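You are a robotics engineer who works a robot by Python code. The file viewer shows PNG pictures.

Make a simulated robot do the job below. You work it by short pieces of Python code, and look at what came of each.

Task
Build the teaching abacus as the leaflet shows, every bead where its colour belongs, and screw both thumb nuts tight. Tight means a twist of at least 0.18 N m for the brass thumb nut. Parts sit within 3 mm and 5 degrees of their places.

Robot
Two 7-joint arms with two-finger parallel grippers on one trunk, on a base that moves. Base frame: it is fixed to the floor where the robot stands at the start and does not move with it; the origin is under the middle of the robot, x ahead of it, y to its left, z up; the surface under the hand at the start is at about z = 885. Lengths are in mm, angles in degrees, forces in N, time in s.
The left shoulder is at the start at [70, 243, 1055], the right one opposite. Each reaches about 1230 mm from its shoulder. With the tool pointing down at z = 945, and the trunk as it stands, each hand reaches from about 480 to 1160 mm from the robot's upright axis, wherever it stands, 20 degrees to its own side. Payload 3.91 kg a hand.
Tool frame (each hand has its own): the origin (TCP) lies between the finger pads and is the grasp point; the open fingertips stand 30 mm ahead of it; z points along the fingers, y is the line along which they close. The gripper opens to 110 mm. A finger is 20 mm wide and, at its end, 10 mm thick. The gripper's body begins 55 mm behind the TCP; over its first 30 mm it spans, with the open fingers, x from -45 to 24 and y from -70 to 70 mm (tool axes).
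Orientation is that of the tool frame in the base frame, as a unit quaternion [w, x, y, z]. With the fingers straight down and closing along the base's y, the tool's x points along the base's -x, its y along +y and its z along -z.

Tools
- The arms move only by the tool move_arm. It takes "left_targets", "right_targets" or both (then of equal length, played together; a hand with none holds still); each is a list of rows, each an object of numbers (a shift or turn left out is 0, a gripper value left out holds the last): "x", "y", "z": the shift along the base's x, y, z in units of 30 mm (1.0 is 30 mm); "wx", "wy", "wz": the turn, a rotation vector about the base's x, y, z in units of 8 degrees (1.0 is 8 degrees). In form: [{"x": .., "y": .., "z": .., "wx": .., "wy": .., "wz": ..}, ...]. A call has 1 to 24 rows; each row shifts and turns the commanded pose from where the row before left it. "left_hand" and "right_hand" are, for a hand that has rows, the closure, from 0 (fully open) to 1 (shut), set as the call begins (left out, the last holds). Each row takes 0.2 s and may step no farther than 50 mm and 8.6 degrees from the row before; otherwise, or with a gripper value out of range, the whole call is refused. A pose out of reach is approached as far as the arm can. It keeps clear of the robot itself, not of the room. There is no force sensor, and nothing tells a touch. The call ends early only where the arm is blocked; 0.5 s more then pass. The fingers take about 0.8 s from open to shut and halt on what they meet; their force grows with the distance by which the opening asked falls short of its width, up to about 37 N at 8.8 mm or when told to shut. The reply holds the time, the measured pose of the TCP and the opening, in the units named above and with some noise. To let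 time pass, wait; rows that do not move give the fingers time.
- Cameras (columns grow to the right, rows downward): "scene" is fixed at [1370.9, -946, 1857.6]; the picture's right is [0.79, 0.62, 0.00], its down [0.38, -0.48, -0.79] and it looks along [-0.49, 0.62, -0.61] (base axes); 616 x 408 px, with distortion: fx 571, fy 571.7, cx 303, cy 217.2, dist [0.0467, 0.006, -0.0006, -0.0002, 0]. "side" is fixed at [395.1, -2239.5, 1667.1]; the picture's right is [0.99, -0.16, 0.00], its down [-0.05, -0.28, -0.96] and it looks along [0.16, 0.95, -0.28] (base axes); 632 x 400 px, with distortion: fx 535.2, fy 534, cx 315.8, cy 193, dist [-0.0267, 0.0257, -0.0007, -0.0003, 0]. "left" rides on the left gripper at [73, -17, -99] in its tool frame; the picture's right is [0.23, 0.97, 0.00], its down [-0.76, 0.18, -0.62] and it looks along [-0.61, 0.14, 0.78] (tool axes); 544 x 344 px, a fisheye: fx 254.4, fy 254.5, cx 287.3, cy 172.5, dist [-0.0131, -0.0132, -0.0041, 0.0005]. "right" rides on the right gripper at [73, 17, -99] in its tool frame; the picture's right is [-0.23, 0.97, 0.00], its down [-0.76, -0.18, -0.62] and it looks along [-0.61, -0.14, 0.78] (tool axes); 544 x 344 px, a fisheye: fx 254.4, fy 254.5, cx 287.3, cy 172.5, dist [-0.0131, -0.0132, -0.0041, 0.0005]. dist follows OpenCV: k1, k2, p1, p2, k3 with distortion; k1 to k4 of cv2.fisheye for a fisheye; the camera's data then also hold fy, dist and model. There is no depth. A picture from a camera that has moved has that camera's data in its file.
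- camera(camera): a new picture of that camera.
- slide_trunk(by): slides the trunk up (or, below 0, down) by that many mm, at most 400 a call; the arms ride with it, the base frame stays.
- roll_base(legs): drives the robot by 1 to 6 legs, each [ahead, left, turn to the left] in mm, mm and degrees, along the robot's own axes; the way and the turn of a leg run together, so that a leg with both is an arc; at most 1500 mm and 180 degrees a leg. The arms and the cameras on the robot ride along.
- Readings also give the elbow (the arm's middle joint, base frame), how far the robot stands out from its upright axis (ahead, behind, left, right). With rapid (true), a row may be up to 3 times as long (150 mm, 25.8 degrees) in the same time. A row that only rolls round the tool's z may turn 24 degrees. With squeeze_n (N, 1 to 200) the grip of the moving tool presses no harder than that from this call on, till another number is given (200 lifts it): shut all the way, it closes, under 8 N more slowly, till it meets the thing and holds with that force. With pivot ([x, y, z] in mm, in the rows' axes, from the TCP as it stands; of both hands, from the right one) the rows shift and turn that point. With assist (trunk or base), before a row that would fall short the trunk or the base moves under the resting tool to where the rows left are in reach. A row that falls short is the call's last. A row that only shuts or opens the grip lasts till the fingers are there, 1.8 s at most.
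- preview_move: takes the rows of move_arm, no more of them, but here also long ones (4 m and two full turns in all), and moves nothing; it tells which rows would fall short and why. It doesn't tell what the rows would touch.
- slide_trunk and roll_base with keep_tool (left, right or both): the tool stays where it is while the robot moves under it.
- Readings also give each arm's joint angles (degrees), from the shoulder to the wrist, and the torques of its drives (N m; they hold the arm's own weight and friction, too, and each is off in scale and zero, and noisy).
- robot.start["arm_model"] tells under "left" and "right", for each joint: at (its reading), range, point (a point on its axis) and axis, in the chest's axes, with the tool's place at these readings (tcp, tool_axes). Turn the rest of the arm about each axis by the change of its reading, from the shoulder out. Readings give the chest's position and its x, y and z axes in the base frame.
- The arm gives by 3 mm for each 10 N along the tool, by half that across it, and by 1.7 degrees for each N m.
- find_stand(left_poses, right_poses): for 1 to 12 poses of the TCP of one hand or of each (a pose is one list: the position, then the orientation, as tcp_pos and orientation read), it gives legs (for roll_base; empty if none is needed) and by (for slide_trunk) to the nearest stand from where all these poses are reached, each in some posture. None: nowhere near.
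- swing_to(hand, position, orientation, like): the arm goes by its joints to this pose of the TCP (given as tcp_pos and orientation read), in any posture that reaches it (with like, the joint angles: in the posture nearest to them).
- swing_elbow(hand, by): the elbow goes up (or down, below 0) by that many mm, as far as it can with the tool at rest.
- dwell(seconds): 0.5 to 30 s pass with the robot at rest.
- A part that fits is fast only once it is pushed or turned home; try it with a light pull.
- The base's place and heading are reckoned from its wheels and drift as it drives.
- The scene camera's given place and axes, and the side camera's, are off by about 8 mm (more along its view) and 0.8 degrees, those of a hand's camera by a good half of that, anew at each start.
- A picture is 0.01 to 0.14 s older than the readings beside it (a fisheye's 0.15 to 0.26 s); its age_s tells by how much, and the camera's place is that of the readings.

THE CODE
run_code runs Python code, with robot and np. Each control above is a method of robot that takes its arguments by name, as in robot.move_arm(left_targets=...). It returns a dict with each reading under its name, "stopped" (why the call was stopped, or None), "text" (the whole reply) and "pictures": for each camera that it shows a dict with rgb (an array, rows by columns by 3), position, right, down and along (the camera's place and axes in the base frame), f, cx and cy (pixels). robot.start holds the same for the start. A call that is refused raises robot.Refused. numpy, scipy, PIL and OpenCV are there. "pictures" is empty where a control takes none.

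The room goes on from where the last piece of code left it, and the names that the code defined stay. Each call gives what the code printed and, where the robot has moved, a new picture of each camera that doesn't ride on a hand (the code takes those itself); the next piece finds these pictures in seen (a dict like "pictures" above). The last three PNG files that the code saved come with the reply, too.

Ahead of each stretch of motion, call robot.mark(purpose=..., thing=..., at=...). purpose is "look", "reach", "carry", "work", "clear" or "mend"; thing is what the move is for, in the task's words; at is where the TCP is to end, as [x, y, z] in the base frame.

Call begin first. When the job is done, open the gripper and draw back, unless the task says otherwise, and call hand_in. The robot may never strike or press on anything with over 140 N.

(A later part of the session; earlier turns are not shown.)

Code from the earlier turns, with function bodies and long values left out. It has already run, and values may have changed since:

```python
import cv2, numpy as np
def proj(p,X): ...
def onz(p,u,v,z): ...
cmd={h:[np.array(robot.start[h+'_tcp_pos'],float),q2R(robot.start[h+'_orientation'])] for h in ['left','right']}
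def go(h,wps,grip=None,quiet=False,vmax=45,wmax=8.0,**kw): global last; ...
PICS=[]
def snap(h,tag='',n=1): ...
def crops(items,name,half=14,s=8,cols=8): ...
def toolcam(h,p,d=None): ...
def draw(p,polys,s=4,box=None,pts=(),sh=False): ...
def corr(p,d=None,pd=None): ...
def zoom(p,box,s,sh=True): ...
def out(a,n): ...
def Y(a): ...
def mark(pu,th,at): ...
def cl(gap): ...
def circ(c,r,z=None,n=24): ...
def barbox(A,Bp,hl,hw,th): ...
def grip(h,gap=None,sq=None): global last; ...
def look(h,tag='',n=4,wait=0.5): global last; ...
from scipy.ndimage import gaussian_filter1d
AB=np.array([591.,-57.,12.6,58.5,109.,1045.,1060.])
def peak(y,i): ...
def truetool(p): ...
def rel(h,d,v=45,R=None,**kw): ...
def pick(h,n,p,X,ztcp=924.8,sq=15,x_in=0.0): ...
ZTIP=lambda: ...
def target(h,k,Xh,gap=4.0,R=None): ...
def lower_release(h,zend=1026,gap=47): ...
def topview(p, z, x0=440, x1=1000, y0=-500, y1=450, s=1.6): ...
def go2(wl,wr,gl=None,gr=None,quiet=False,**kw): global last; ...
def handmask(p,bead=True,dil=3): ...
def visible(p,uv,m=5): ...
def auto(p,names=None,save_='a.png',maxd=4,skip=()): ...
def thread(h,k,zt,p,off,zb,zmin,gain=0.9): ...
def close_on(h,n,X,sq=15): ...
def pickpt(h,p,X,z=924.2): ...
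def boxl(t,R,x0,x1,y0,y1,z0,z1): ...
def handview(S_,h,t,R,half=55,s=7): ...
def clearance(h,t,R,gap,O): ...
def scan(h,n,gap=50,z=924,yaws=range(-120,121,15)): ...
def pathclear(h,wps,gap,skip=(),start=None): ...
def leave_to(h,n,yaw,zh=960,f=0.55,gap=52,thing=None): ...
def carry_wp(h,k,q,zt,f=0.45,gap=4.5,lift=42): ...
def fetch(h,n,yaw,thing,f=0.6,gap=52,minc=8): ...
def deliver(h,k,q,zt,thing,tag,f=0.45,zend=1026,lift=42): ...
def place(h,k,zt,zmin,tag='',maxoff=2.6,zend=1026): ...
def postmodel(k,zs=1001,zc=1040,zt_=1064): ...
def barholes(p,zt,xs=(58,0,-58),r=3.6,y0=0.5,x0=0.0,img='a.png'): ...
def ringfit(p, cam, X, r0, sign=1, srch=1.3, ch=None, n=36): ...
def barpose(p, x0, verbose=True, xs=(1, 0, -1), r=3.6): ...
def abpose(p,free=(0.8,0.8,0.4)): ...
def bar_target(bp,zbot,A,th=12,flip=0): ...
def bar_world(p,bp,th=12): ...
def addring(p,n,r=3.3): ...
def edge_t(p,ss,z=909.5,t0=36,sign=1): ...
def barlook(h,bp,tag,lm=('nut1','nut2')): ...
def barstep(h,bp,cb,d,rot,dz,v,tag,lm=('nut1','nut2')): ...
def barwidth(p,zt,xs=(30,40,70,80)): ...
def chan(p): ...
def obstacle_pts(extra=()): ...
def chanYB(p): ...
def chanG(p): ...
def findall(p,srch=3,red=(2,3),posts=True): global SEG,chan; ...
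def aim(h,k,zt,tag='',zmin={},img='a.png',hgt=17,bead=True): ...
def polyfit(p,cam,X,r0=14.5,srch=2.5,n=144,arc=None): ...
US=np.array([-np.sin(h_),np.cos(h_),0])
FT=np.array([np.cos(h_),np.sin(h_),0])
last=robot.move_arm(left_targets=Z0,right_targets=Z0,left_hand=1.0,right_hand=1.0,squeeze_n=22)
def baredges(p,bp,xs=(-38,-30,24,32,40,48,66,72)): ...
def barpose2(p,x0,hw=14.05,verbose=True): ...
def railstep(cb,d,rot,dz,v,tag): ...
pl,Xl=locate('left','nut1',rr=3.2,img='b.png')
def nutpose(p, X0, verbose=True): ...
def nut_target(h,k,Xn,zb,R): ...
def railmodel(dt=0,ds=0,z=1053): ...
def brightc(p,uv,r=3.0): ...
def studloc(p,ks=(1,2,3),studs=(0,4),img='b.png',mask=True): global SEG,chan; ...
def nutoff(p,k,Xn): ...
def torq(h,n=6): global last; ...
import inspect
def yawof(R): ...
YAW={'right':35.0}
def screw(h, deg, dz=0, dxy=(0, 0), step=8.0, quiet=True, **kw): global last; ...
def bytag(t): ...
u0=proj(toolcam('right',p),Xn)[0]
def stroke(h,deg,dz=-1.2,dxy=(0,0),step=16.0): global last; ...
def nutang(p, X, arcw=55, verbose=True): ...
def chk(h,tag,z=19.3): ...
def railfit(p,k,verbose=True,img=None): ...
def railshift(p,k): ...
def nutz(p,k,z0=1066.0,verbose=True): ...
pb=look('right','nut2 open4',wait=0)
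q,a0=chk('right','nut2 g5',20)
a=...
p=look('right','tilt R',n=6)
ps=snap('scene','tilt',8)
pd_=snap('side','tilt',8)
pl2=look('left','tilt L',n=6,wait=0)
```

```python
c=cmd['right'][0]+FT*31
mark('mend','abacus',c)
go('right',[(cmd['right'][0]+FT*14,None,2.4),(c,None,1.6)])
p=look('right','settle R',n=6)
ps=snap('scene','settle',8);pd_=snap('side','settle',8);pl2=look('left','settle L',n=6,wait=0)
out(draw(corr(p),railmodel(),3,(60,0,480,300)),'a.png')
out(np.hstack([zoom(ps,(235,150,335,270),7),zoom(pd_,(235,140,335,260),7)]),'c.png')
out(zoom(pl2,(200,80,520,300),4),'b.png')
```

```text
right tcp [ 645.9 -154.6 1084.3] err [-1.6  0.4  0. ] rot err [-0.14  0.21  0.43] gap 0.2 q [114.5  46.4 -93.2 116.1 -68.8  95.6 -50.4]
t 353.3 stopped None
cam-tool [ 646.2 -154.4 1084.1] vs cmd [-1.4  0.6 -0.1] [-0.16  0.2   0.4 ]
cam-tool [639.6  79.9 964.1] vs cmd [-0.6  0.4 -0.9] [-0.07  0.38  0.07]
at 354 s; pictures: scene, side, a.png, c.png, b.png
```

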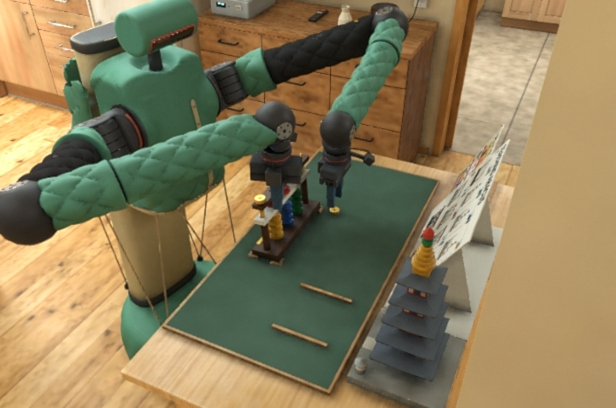

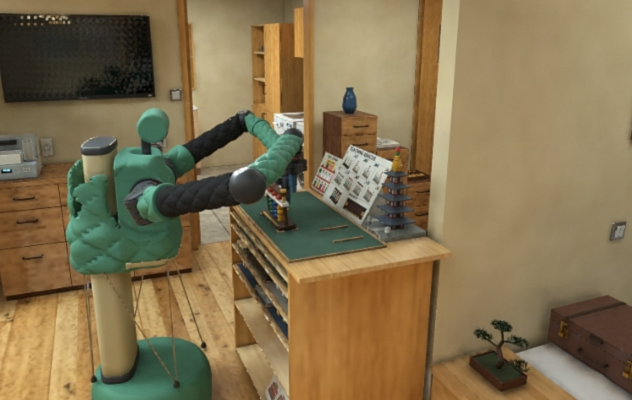

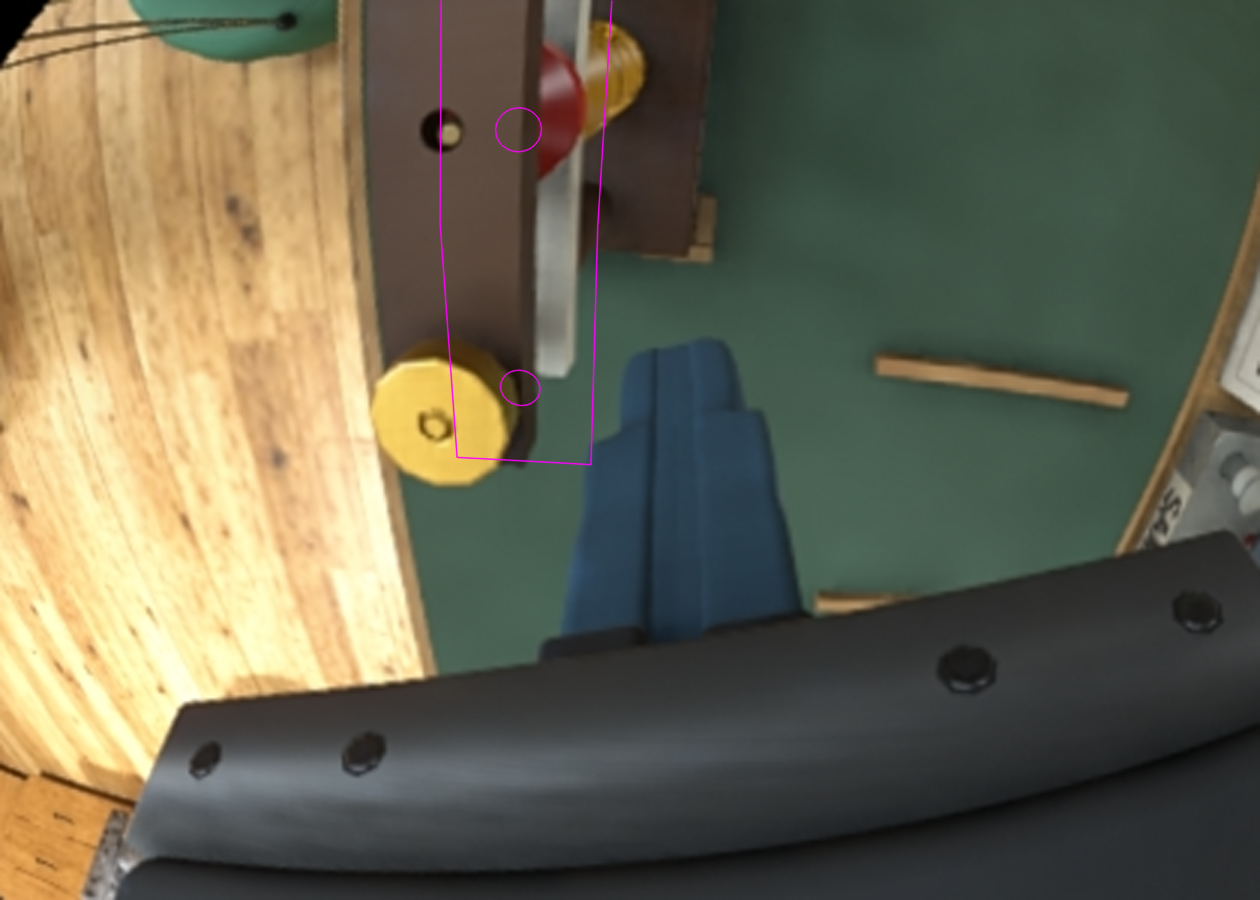

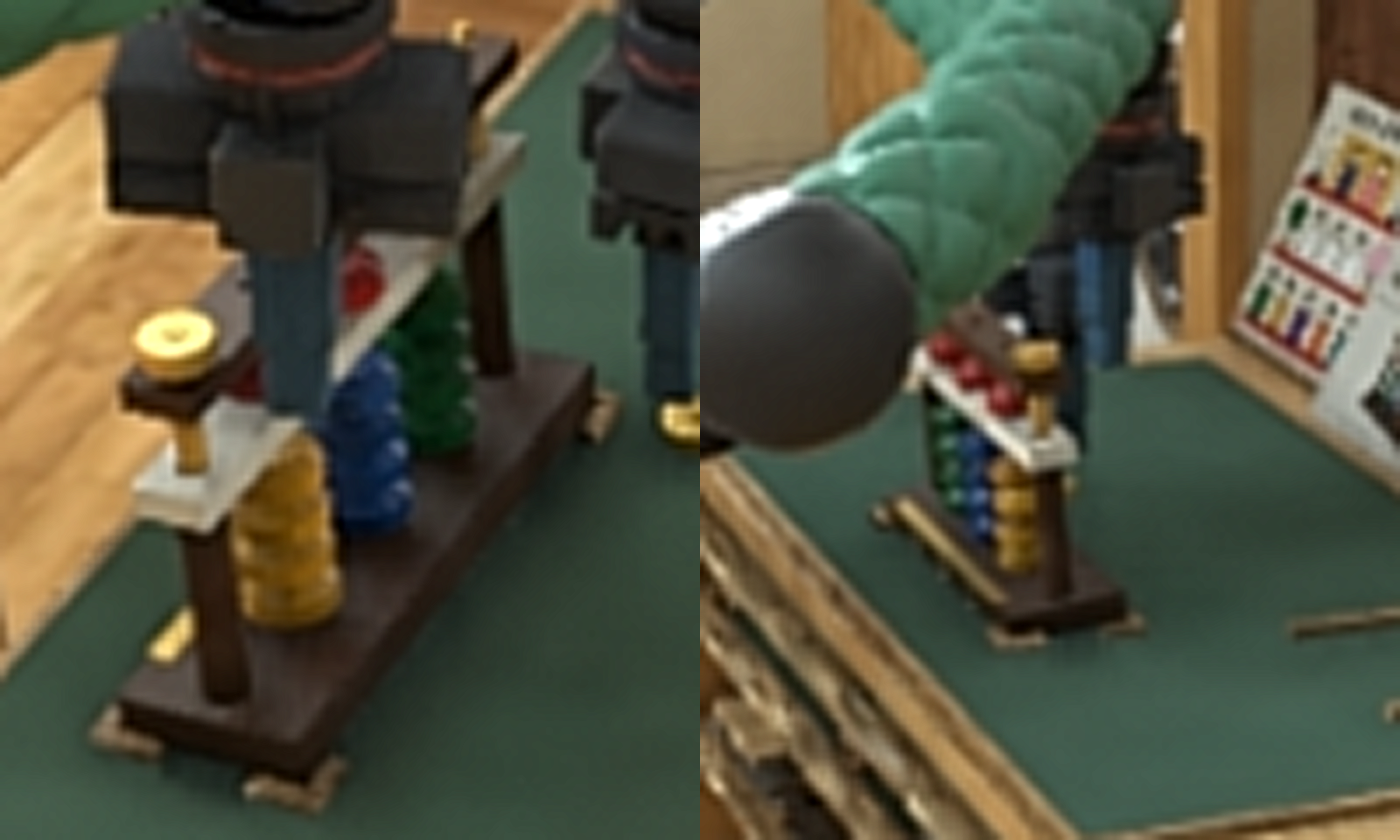

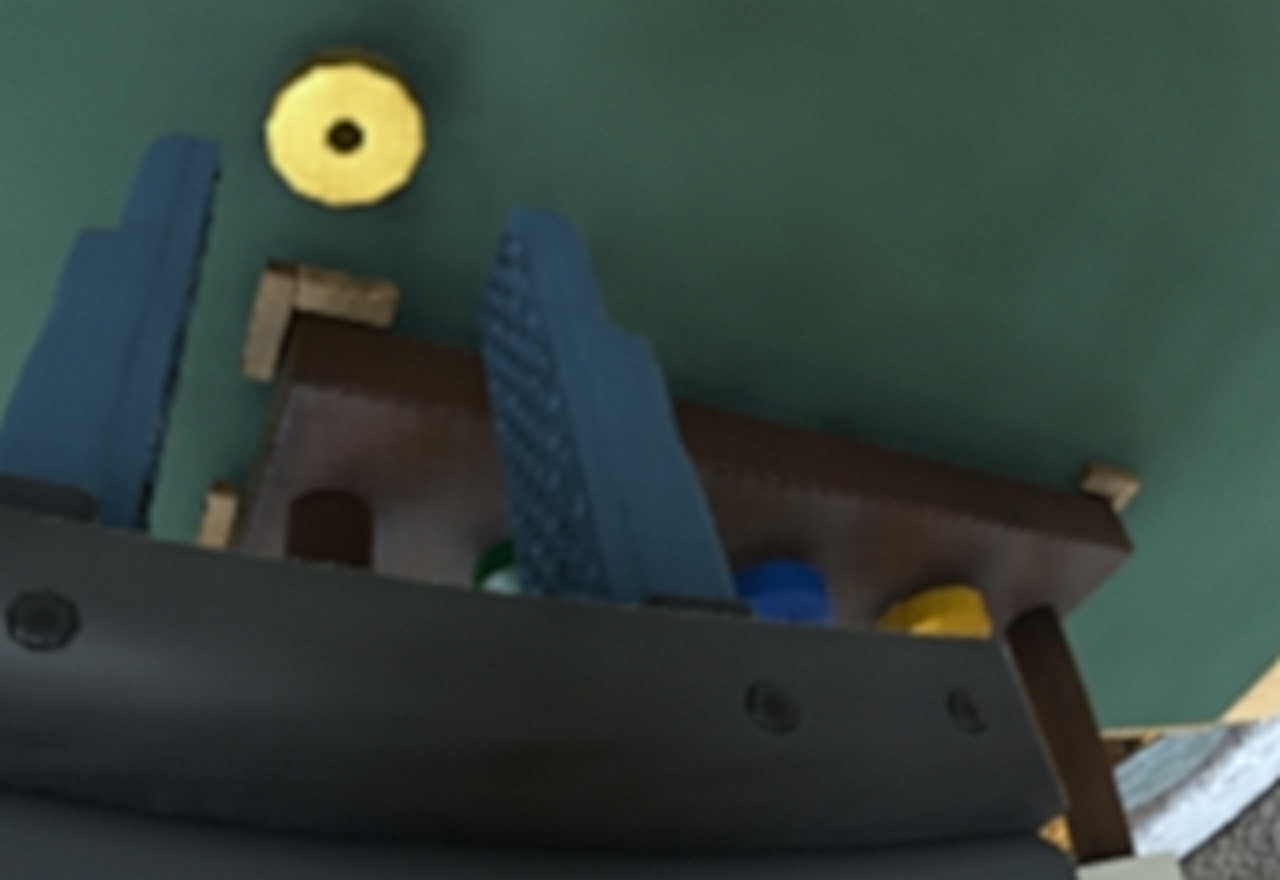

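```python
pl2=look('left','settle L',n=12,wait=0);p=look('right','settle R',n=12,wait=0)
def gam(a,g=0.7): return (255*(a/255.)**g).astype(np.uint8)
out(gam(np.vstack([np.hstack([zoom(q,(250,135,320,190),10),zoom(q,(435,180,505,235),10)]) for q in(pl,pl2)])),'a.png')
out(gam(np.hstack([zoom(p,(245,35,315,100),10),zoom(bytag('tilt R'),(265,35,335,100),10)])),'b.png')
print([ (q['id'],q['cam'],q['tag']) for q in PICS if q['cam'] in('left','right')][-75:-30])
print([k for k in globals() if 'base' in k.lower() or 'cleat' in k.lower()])
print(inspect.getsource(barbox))
```

```text
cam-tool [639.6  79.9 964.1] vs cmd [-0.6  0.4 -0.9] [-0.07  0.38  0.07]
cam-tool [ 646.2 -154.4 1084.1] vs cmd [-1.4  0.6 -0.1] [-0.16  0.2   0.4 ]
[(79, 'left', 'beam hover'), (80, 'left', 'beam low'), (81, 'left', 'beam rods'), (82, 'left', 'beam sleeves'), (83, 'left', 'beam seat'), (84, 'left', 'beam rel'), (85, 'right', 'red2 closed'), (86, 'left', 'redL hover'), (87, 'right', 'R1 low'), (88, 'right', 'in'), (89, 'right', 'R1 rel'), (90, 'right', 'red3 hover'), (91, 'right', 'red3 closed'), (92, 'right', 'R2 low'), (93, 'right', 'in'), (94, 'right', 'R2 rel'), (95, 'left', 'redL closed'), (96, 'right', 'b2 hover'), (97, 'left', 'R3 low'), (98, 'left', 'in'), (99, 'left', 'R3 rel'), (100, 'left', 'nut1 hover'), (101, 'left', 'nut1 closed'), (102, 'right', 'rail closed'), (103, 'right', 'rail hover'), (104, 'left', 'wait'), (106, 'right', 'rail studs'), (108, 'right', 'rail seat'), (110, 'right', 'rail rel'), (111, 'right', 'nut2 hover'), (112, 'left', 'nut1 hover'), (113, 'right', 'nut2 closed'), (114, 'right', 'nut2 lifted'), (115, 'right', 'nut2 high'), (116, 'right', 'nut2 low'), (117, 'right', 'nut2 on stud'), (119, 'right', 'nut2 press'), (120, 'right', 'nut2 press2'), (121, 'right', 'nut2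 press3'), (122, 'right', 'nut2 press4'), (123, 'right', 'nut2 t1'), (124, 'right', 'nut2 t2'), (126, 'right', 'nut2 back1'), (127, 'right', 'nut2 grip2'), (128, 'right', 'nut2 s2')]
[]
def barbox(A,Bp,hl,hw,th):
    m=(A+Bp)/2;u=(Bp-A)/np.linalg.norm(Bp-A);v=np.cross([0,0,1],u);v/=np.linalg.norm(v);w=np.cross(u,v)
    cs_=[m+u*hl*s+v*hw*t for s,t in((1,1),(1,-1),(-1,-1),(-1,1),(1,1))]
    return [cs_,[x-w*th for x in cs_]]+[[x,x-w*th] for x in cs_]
at 354 s; pictures: a.png, b.png
```

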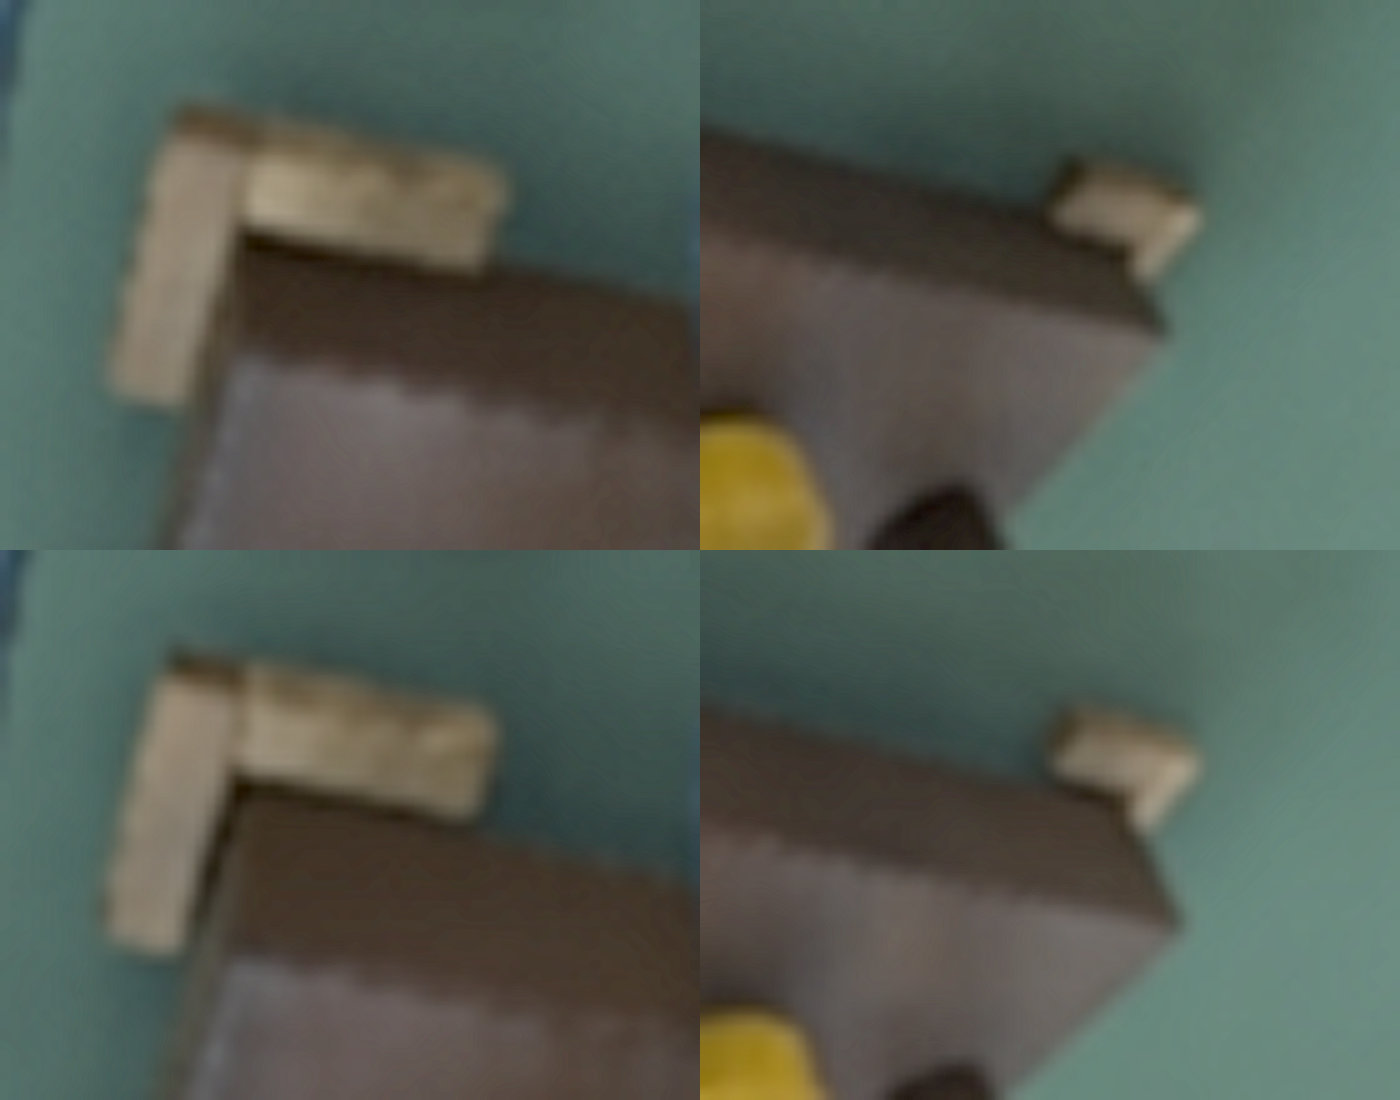

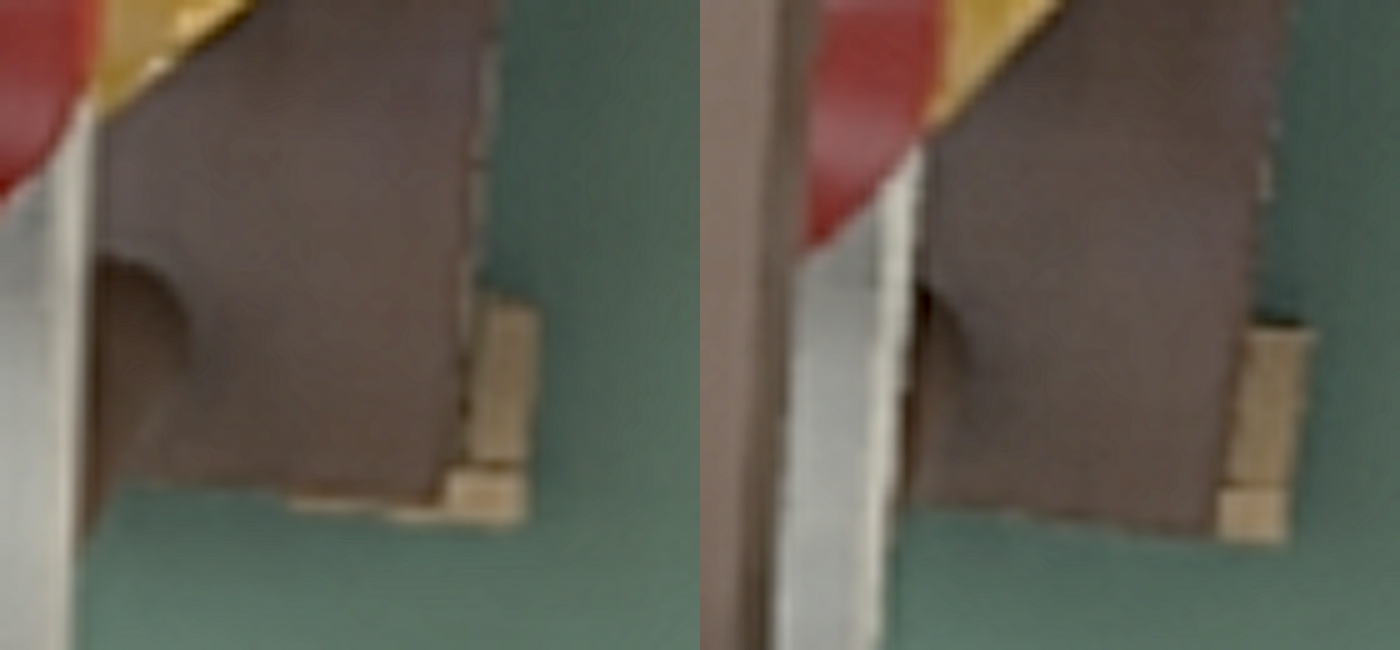

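```python
S0=[q for q in PICS if q['cam']=='scene' and q['tag']=='s4e'][-1];D0=[q for q in PICS if q['cam']=='side' and q['tag']=='s4e'][-1]
S1=snap('scene','settle',24);D1=snap('side','settle',24)
out(gam(np.vstack([np.hstack([zoom(q,(245,232,290,268),14),zoom(q,(290,192,335,228),14)]) for q in(S0,S1)])),'a.png')
out(gam(np.vstack([zoom(q,(255,200,305,236),16) for q in(D0,D1)])),'b.png')
out(gam(np.hstack([zoom(bytag('nut2 s3f'),(230,15,335,85),7),zoom(bytag('nut2 s3e'),(240,15,345,85),7)])),'c.png')
```

```text
at 354 s; pictures: a.png, b.png, c.png
```

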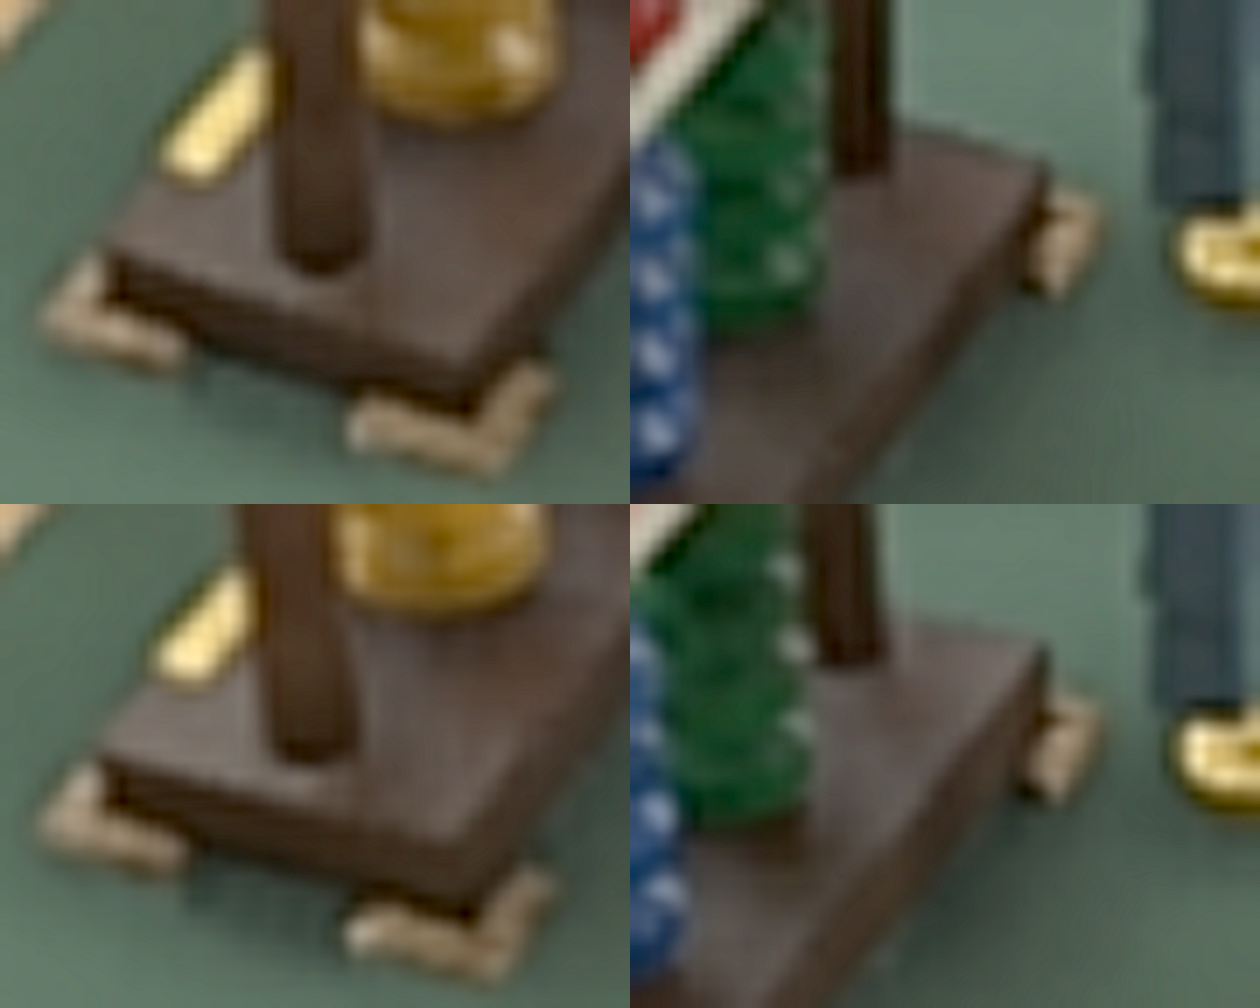

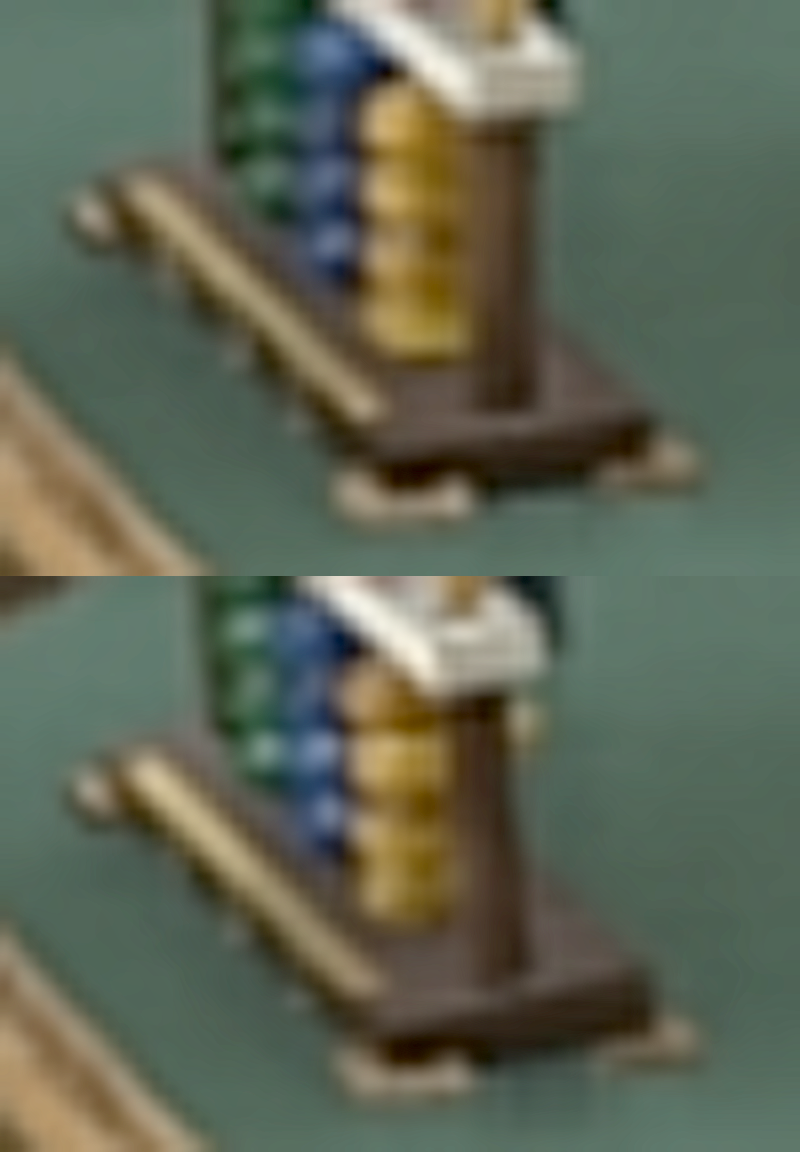

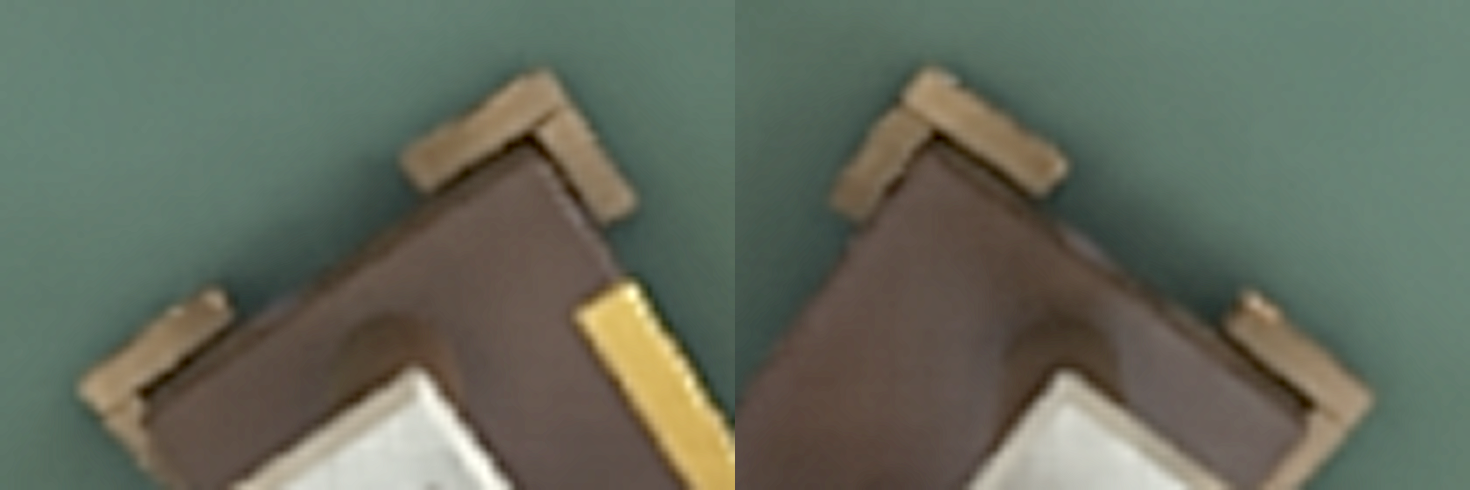

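```python
def st(s,t,z): return np.array([*AB[:2],0])+US*s+FT*t+np.array([0,0,z])
def tost(X): d=np.array(X)-[*AB[:2],0];return np.array([d@US,d@FT,d[2]])
def rect(q,s0,s1,t0,t1,z,res=0.1,cam=None):
    c=cam or corr(q);ss=np.arange(s0,s1,res);ts=np.arange(t0,t1,res)
    P_=np.array([*AB[:2],z])+ss[None,:,None]*US+ts[:,None,None]*FT
    uv=proj(c,P_.reshape(-1,3)).reshape(len(ts),len(ss),2).astype(np.float32)
    return cv2.remap(q['rgb'],uv[...,0],uv[...,1],cv2.INTER_CUBIC),ss,ts
def grid(a,ss,ts):
    a=gam(a).copy()
    for i,s in enumerate(ss):
        if abs(s-round(s/5)*5)<0.04: cv2.line(a,(i,0),(i,8),(255,255,255),1);cv2.putText(a,'%d'%round(s),(i-12,20),0,0.35,(255,255,255),1)
    for i,t in enumerate(ts):
        if abs(t-round(t/5)*5)<0.04: cv2.line(a,(0,i),(8,i),(255,255,255),1);cv2.putText(a,'%d'%round(t),(10,i+4),0,0.35,(255,255,255),1)
    return a
zc=898.5
r1=np.hstack([grid(*rect(q,105,150,15,52,zc)) for q in(pl,pl2,bytag('tilt L'))])
r2=np.hstack([grid(*rect(q,-150,-105,15,52,zc)) for q in(bytag('nut2 s3e'),p,bytag('tilt R'))])
r3=np.hstack([grid(*rect(q,-150,-105,15,52,zc)) for q in(pl,pl2,bytag('nut2 s4e'))])
out(np.vstack([r1,r2,r3]),'a.png')
for q in(pl2,p,bytag('nut2 s3e')): print(q['tag'],tost(corr(q)['position']).round(1))
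```

```text
settle L [ 143.1  152.8 1063. ]
settle R [ -36.7   24.4 1181.2]
nut2 s3e [-160.9   44.6 1182.1]
at 354 s; pictures: a.png
```

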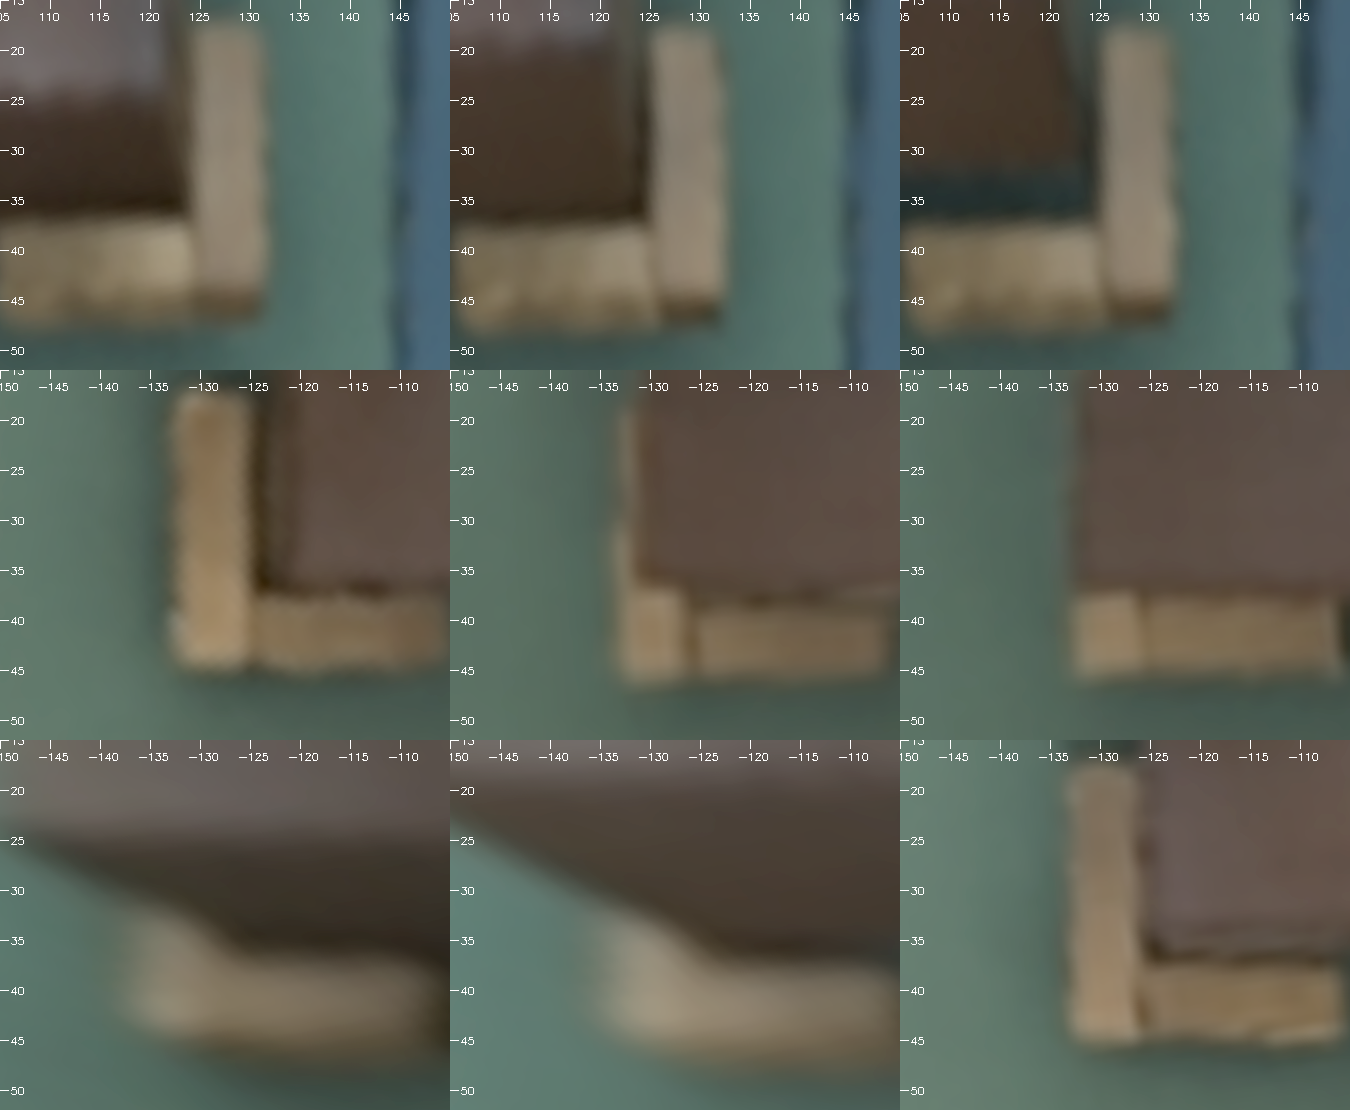

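```python
def strip(q,zc=898.5):
    c=corr(q);ss=np.arange(-140,140,0.2);ts=np.arange(22,50,0.08)
    P_=np.array([*AB[:2],zc])+ss[None,:,None]*US+ts[:,None,None]*FT
    uv=proj(c,P_.reshape(-1,3)).reshape(len(ts),len(ss),2).astype(np.float32)
    a=cv2.remap(q['rgb'],uv[...,0],uv[...,1],cv2.INTER_CUBIC)
    return a,ss,ts
ims=[]
for q in(pl,pl2,bytag('tilt L')):
    a,ss,ts=strip(q);f=a.astype(float);gr=f[...,1]-f[...,0]
    res=[]
    for s0 in(-95,-75,-55,-35,-15,5,75,85,95):
        m=(abs(ss-s0)<7);pr=gaussian_filter1d(gr[:,m].mean(1),5);g=np.gradient(pr);i=int(np.argmax(g[10:-10]))+10;res.append((s0,round(ts[0]+0.08*peak(g,i),2)))
    cl_=[]
    for s0 in(-116,115):
        m=(abs(ss-s0)<6);pr=gaussian_filter1d(f[...,0][:,m].mean(1),4);g=np.gradient(pr);i=int(np.argmax(g));j=int(np.argmin(g[i:]))+i;cl_.append((s0,round(ts[0]+0.08*peak(g,i),2),round(ts[0]+0.08*peak(-g,j),2)))
    print(q['tag'],res,cl_)
    ims.append(gam(a,0.6))
out(np.vstack(ims),'a.png')
```

```text
nut1 hover [(-95, np.float64(38.91)), (-75, np.float64(38.21)), (-55, np.float64(39.21)), (-35, np.float64(38.93)), (-15, np.float64(39.07)), (5, np.float64(39.11)), (75, np.float64(27.97)), (85, np.float64(39.44)), (95, np.float64(39.24))] [(-116, np.float64(37.36), np.float64(44.51)), (115, np.float64(37.17), np.float64(47.57))]
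settle L [(-95, np.float64(35.53)), (-75, np.float64(35.63)), (-55, np.float64(36.15)), (-35, np.float64(35.76)), (-15, np.float64(35.71)), (5, np.float64(36.12)), (75, np.float64(24.43)), (85, np.float64(35.99)), (95, np.float64(36.55))] [(-116, np.float64(37.8), np.float64(46.43)), (115, np.float64(37.89), np.float64(48.06))]
tilt L [(-95, np.float64(30.82)), (-75, np.float64(30.63)), (-55, np.float64(31.14)), (-35, np.float64(30.55)), (-15, np.float64(31.45)), (5, np.float64(31.58)), (75, np.float64(23.8)), (85, np.float64(31.79)), (95, np.float64(31.7))] [(-116, np.float64(37.5), np.float64(45.05)), (115, np.float64(37.71), np.float64(48.02))]
at 354 s; pictures: a.png
```

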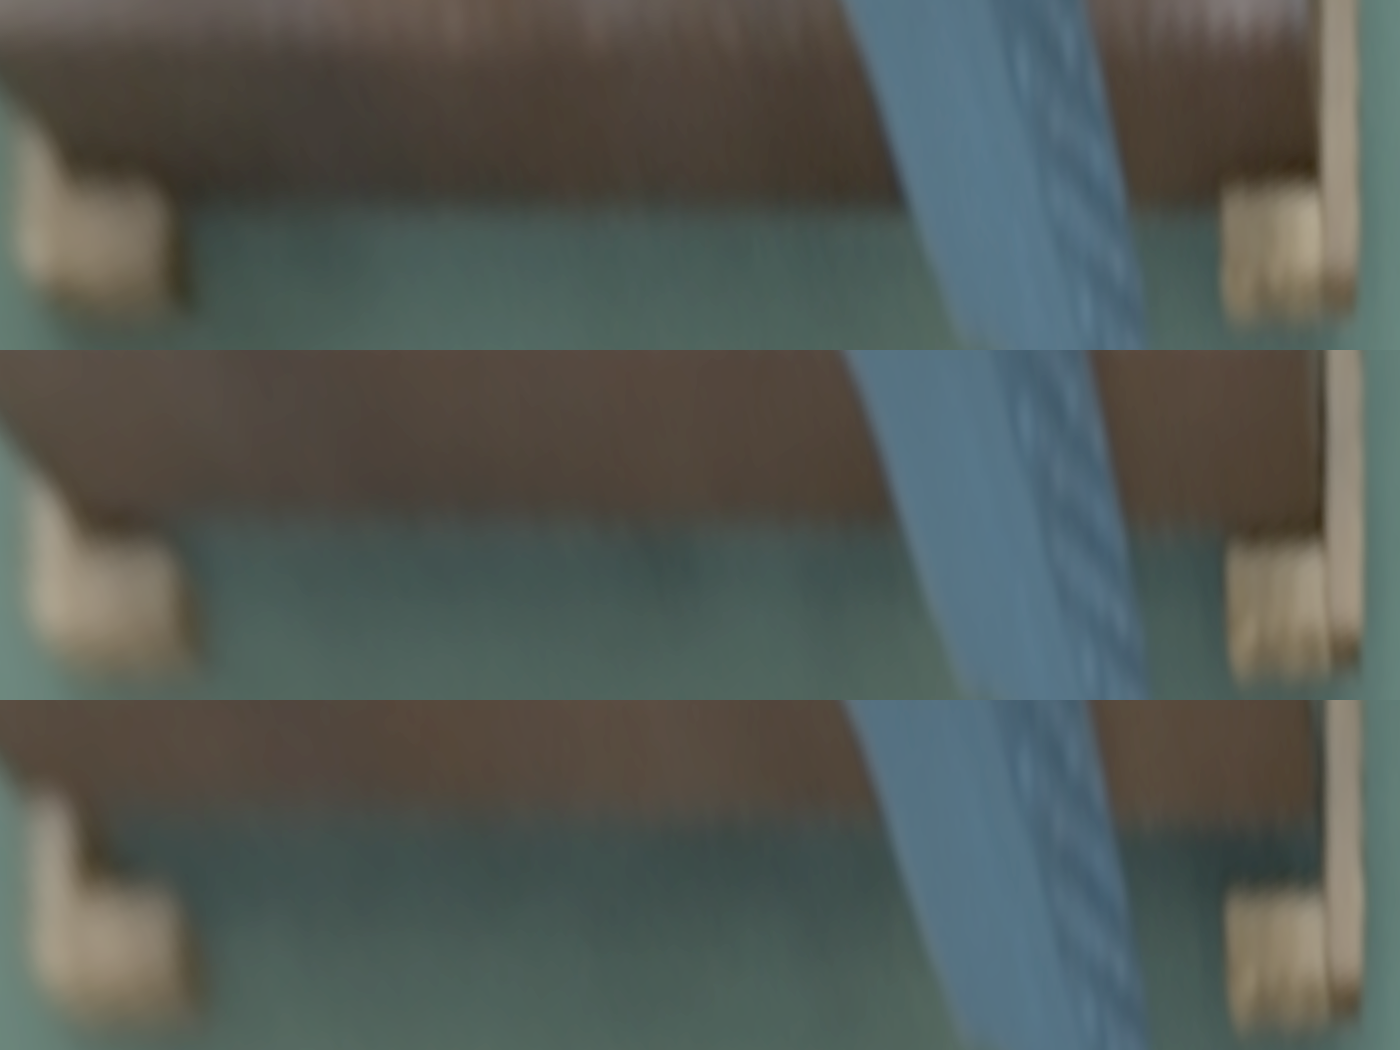

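```python
c=corr(p)
Xr,r_,_=ringfit(p,c,onz(c,204.7,141.3,1068),3.25,srch=1.2);print(tost(Xr).round(2),r_)
ut=proj(c,Xr)[0]
for th in (4,4.5,5,5.5):
    a=np.radians(th);z=892.6+37*np.sin(a)+172.4*np.cos(a);X=onz(c,*ut,z);print(th,'model t',round(-37+37*np.cos(a)-172.4*np.sin(a),2),'seen',tost(X).round(2))
u3=brightc(p,np.array([60+450/3-0.33,132/3-0.33]),4.5);print(u3)
for th in (4,4.5,5):
    a=np.radians(th);z=892.6+37*np.sin(a)+157.7*np.cos(a);X=onz(c,*u3,z);print(th,'model t',round(-37+37*np.cos(a)-157.7*np.sin(a),2),'seen',tost(X).round(2))
polyfit(p,c,Xr,13.45)
out(draw(c,[circ([*Xr[:2],0],13.45,1068)],8,(165,100,250,175),pts=[Xr]),'a.png')
print(tost(truetool(p)[0]),tost(cmd['right'][0]),YAW)
```

```text
[-107.92  -12.98 1068.  ] 3.365934286347709
4 model t -12.12 seen [-108.45  -13.26 1067.16]
4.5 model t -13.64 seen [-108.31  -13.19 1067.37]
5 model t -15.17 seen [-108.19  -13.12 1067.57]
5.5 model t -16.69 seen [-108.08  -13.06 1067.75]
[209.54152425  44.16857894]
4 model t -11.09 seen [ -58.66  -11.99 1052.5 ]
4.5 model t -12.49 seen [ -58.62  -11.93 1052.72]
5 model t -13.89 seen [ -58.59  -11.87 1052.92]
r 12.88 centre shift [ 0.39 -0.04] (amp, flat normal azimuth) {8: (0.094, 25.8), 10: (0.085, 8.7), 12: (0.188, 24.4), 14: (0.086, 16.4), 16: (0.059, 9.7)}
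[-106.23021561   32.20889959 1084.12540256] [-107.11661432   33.39172415 1084.27424242] {'right': np.float64(-59.66667692417781)}
at 354 s; pictures: a.png
```

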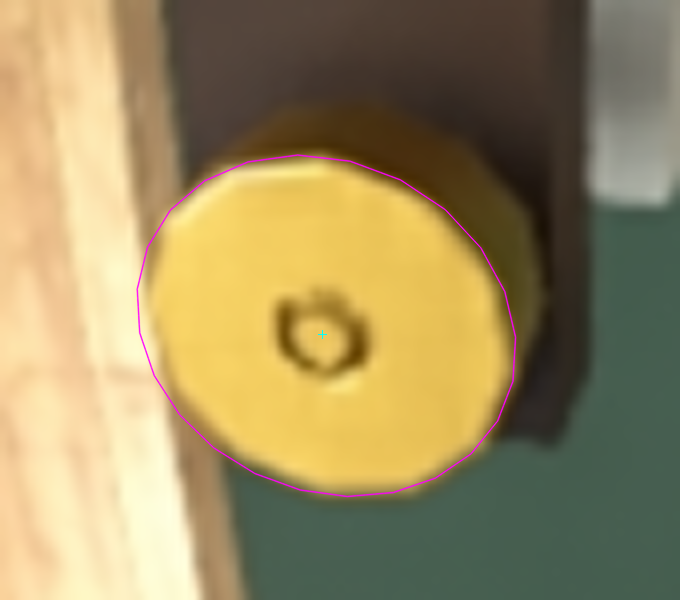

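```python
Wn=st(-108.3,-12.9,0)
tgt=np.array([*(Wn[:2]-np.array([-1.9,-0.3])),1090.5])
mark('mend','abacus',tgt)
c0=cmd['right'][0]
go('right',[(c0+[0,0,8],Y(-45),8),(np.array([*c0[:2],1093]),Y(15))],quiet=True,wmax=8.5)
go('right',[(np.array([*c0[:2],1093])-FT*3,Y(23.5),1.0),(np.array([*tgt[:2],1092.5])+FT*12,None,9),(tgt,None,5)],grip=cl(46))
YAW['right']=23.5
p=look('right','mend straddle',n=6)
tc=toolcam('right',p)
X=ringfit(p,tc,[0,-0.2,23.6],3.25,srch=2.0)[0];X=ringfit(p,tc,X,3.25,srch=1.0)[0];print(X.round(2));nutang(p,X)
out(draw(tc,[circ([X[0],X[1],0],13.45,X[2])],4,(170,60,400,260),pts=[X,[0,-0.2,X[2]]]),'a.png')
```

```text
right tcp [ 603.2 -166.  1091.1] err [-1.4  0.4  0.6] rot err [0.2  0.16 0.15] gap 46.4 q [ 108.5   49.1  -83.4  121.3  -69.1  100.7 -128.7]
t 358.5 stopped None
cam-tool [ 603.  -165.6 1091.7] vs cmd [-1.6  0.8  1.2] [0.1  0.1  0.05]
[ 1.11 -0.57 23.6 ]
mend straddle amp 0.141 flat angle 1.9 r far 13.82 rms 0.064
at 359 s; pictures: scene, side, a.png
```

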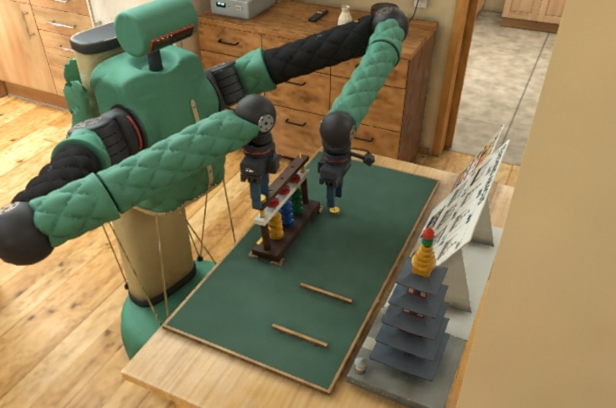

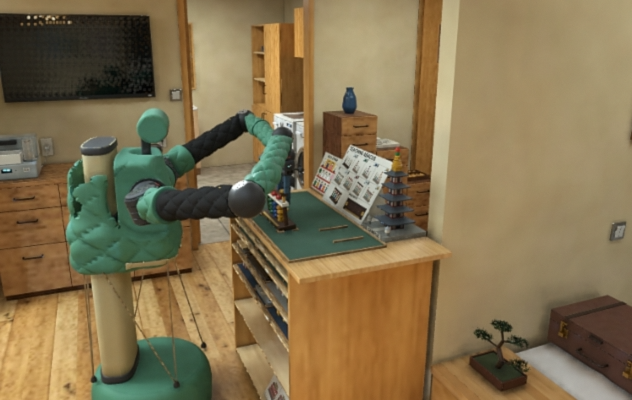

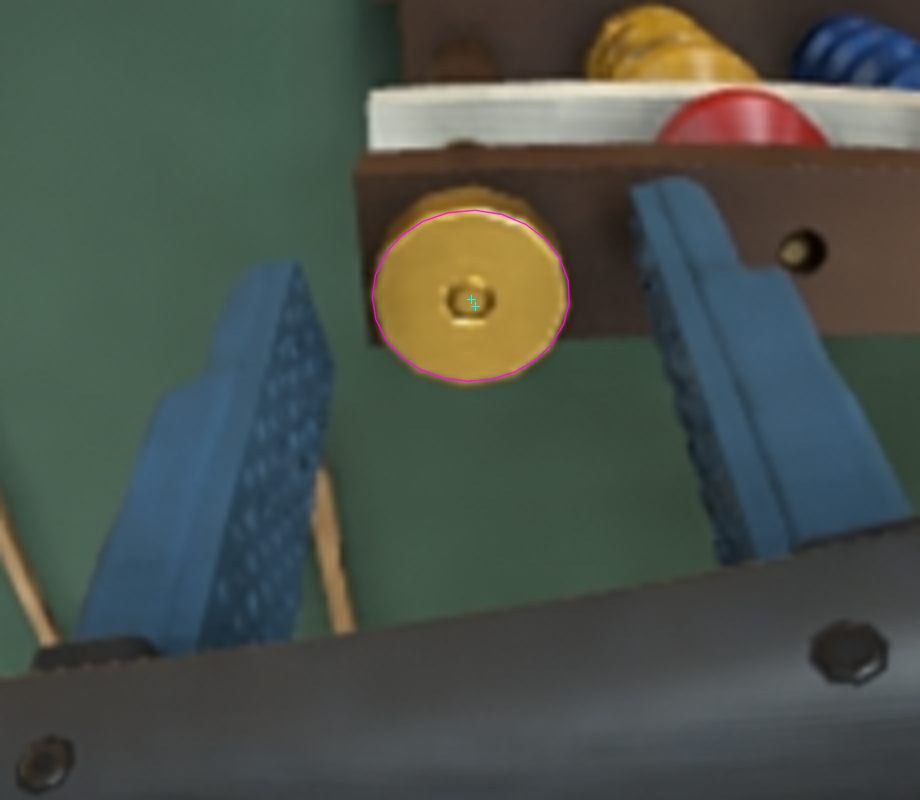

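```python
mark('mend','abacus',cmd['right'][0]+US*3+[0,0,-1.8])
rel('right',[0,0,-1.8],2,quiet=True)
grip('right',None,28)
assert last['right_finger_gap']>22
q,a=chk('right','mend grip',22)
la=look('left','mend L0',n=8,wait=0)
rel('right',US*3,1.0)
p=look('right','mend push',n=4)
lb=look('left','mend L1',n=8,wait=0)
print(last['right_joint torques'])
out(np.vstack([np.hstack([grid(*rect(q,105,150,15,52,zc)) for q in(pl2,la,lb)]),gam(strip(lb)[0],0.6)[:,50:]]),'a.png')
out(zoom(p,(170,20,400,220),4),'b.png')
```

```text
right tcp [ 603.2 -165.9 1089.2] err [-1.4  0.5  0.5] rot err [-0.14  0.09  0.04] gap 25.3 q [ 108.4   49.1  -83.5  121.4  -69.3  100.8 -128.6]
t 360.8 stopped None
  hole [ 0.62 -0.04 22.  ] mend grip amp 0.151 flat angle 1.8 r far 13.72 rms 0.061
cam-tool [639.8  79.6 964. ] vs cmd [-0.4  0.1 -1. ] [-0.    0.39  0.07]
right tcp [ 603.3 -165.8 1089.5] err [-0.6 -2.3  0.8] rot err [-0.22 -0.05 -0.07] gap 25.3 q [ 108.4   48.8  -83.5  121.3  -69.4  100.9 -128.4]
t 361.7 stopped None
cam-tool [ 603.4 -164.6 1089.3] vs cmd [-0.6 -1.1  0.6] [-0.32 -0.07 -0.1 ]
cam-tool [639.5  79.  964.6] vs cmd [-0.6 -0.5 -0.4] [0.05 0.35 0.01]
[32.29, -14.36, 19.89, -5.13, 1.4, -1.39, 0.51]
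at 362 s; pictures: scene, side, a.png, b.png
```

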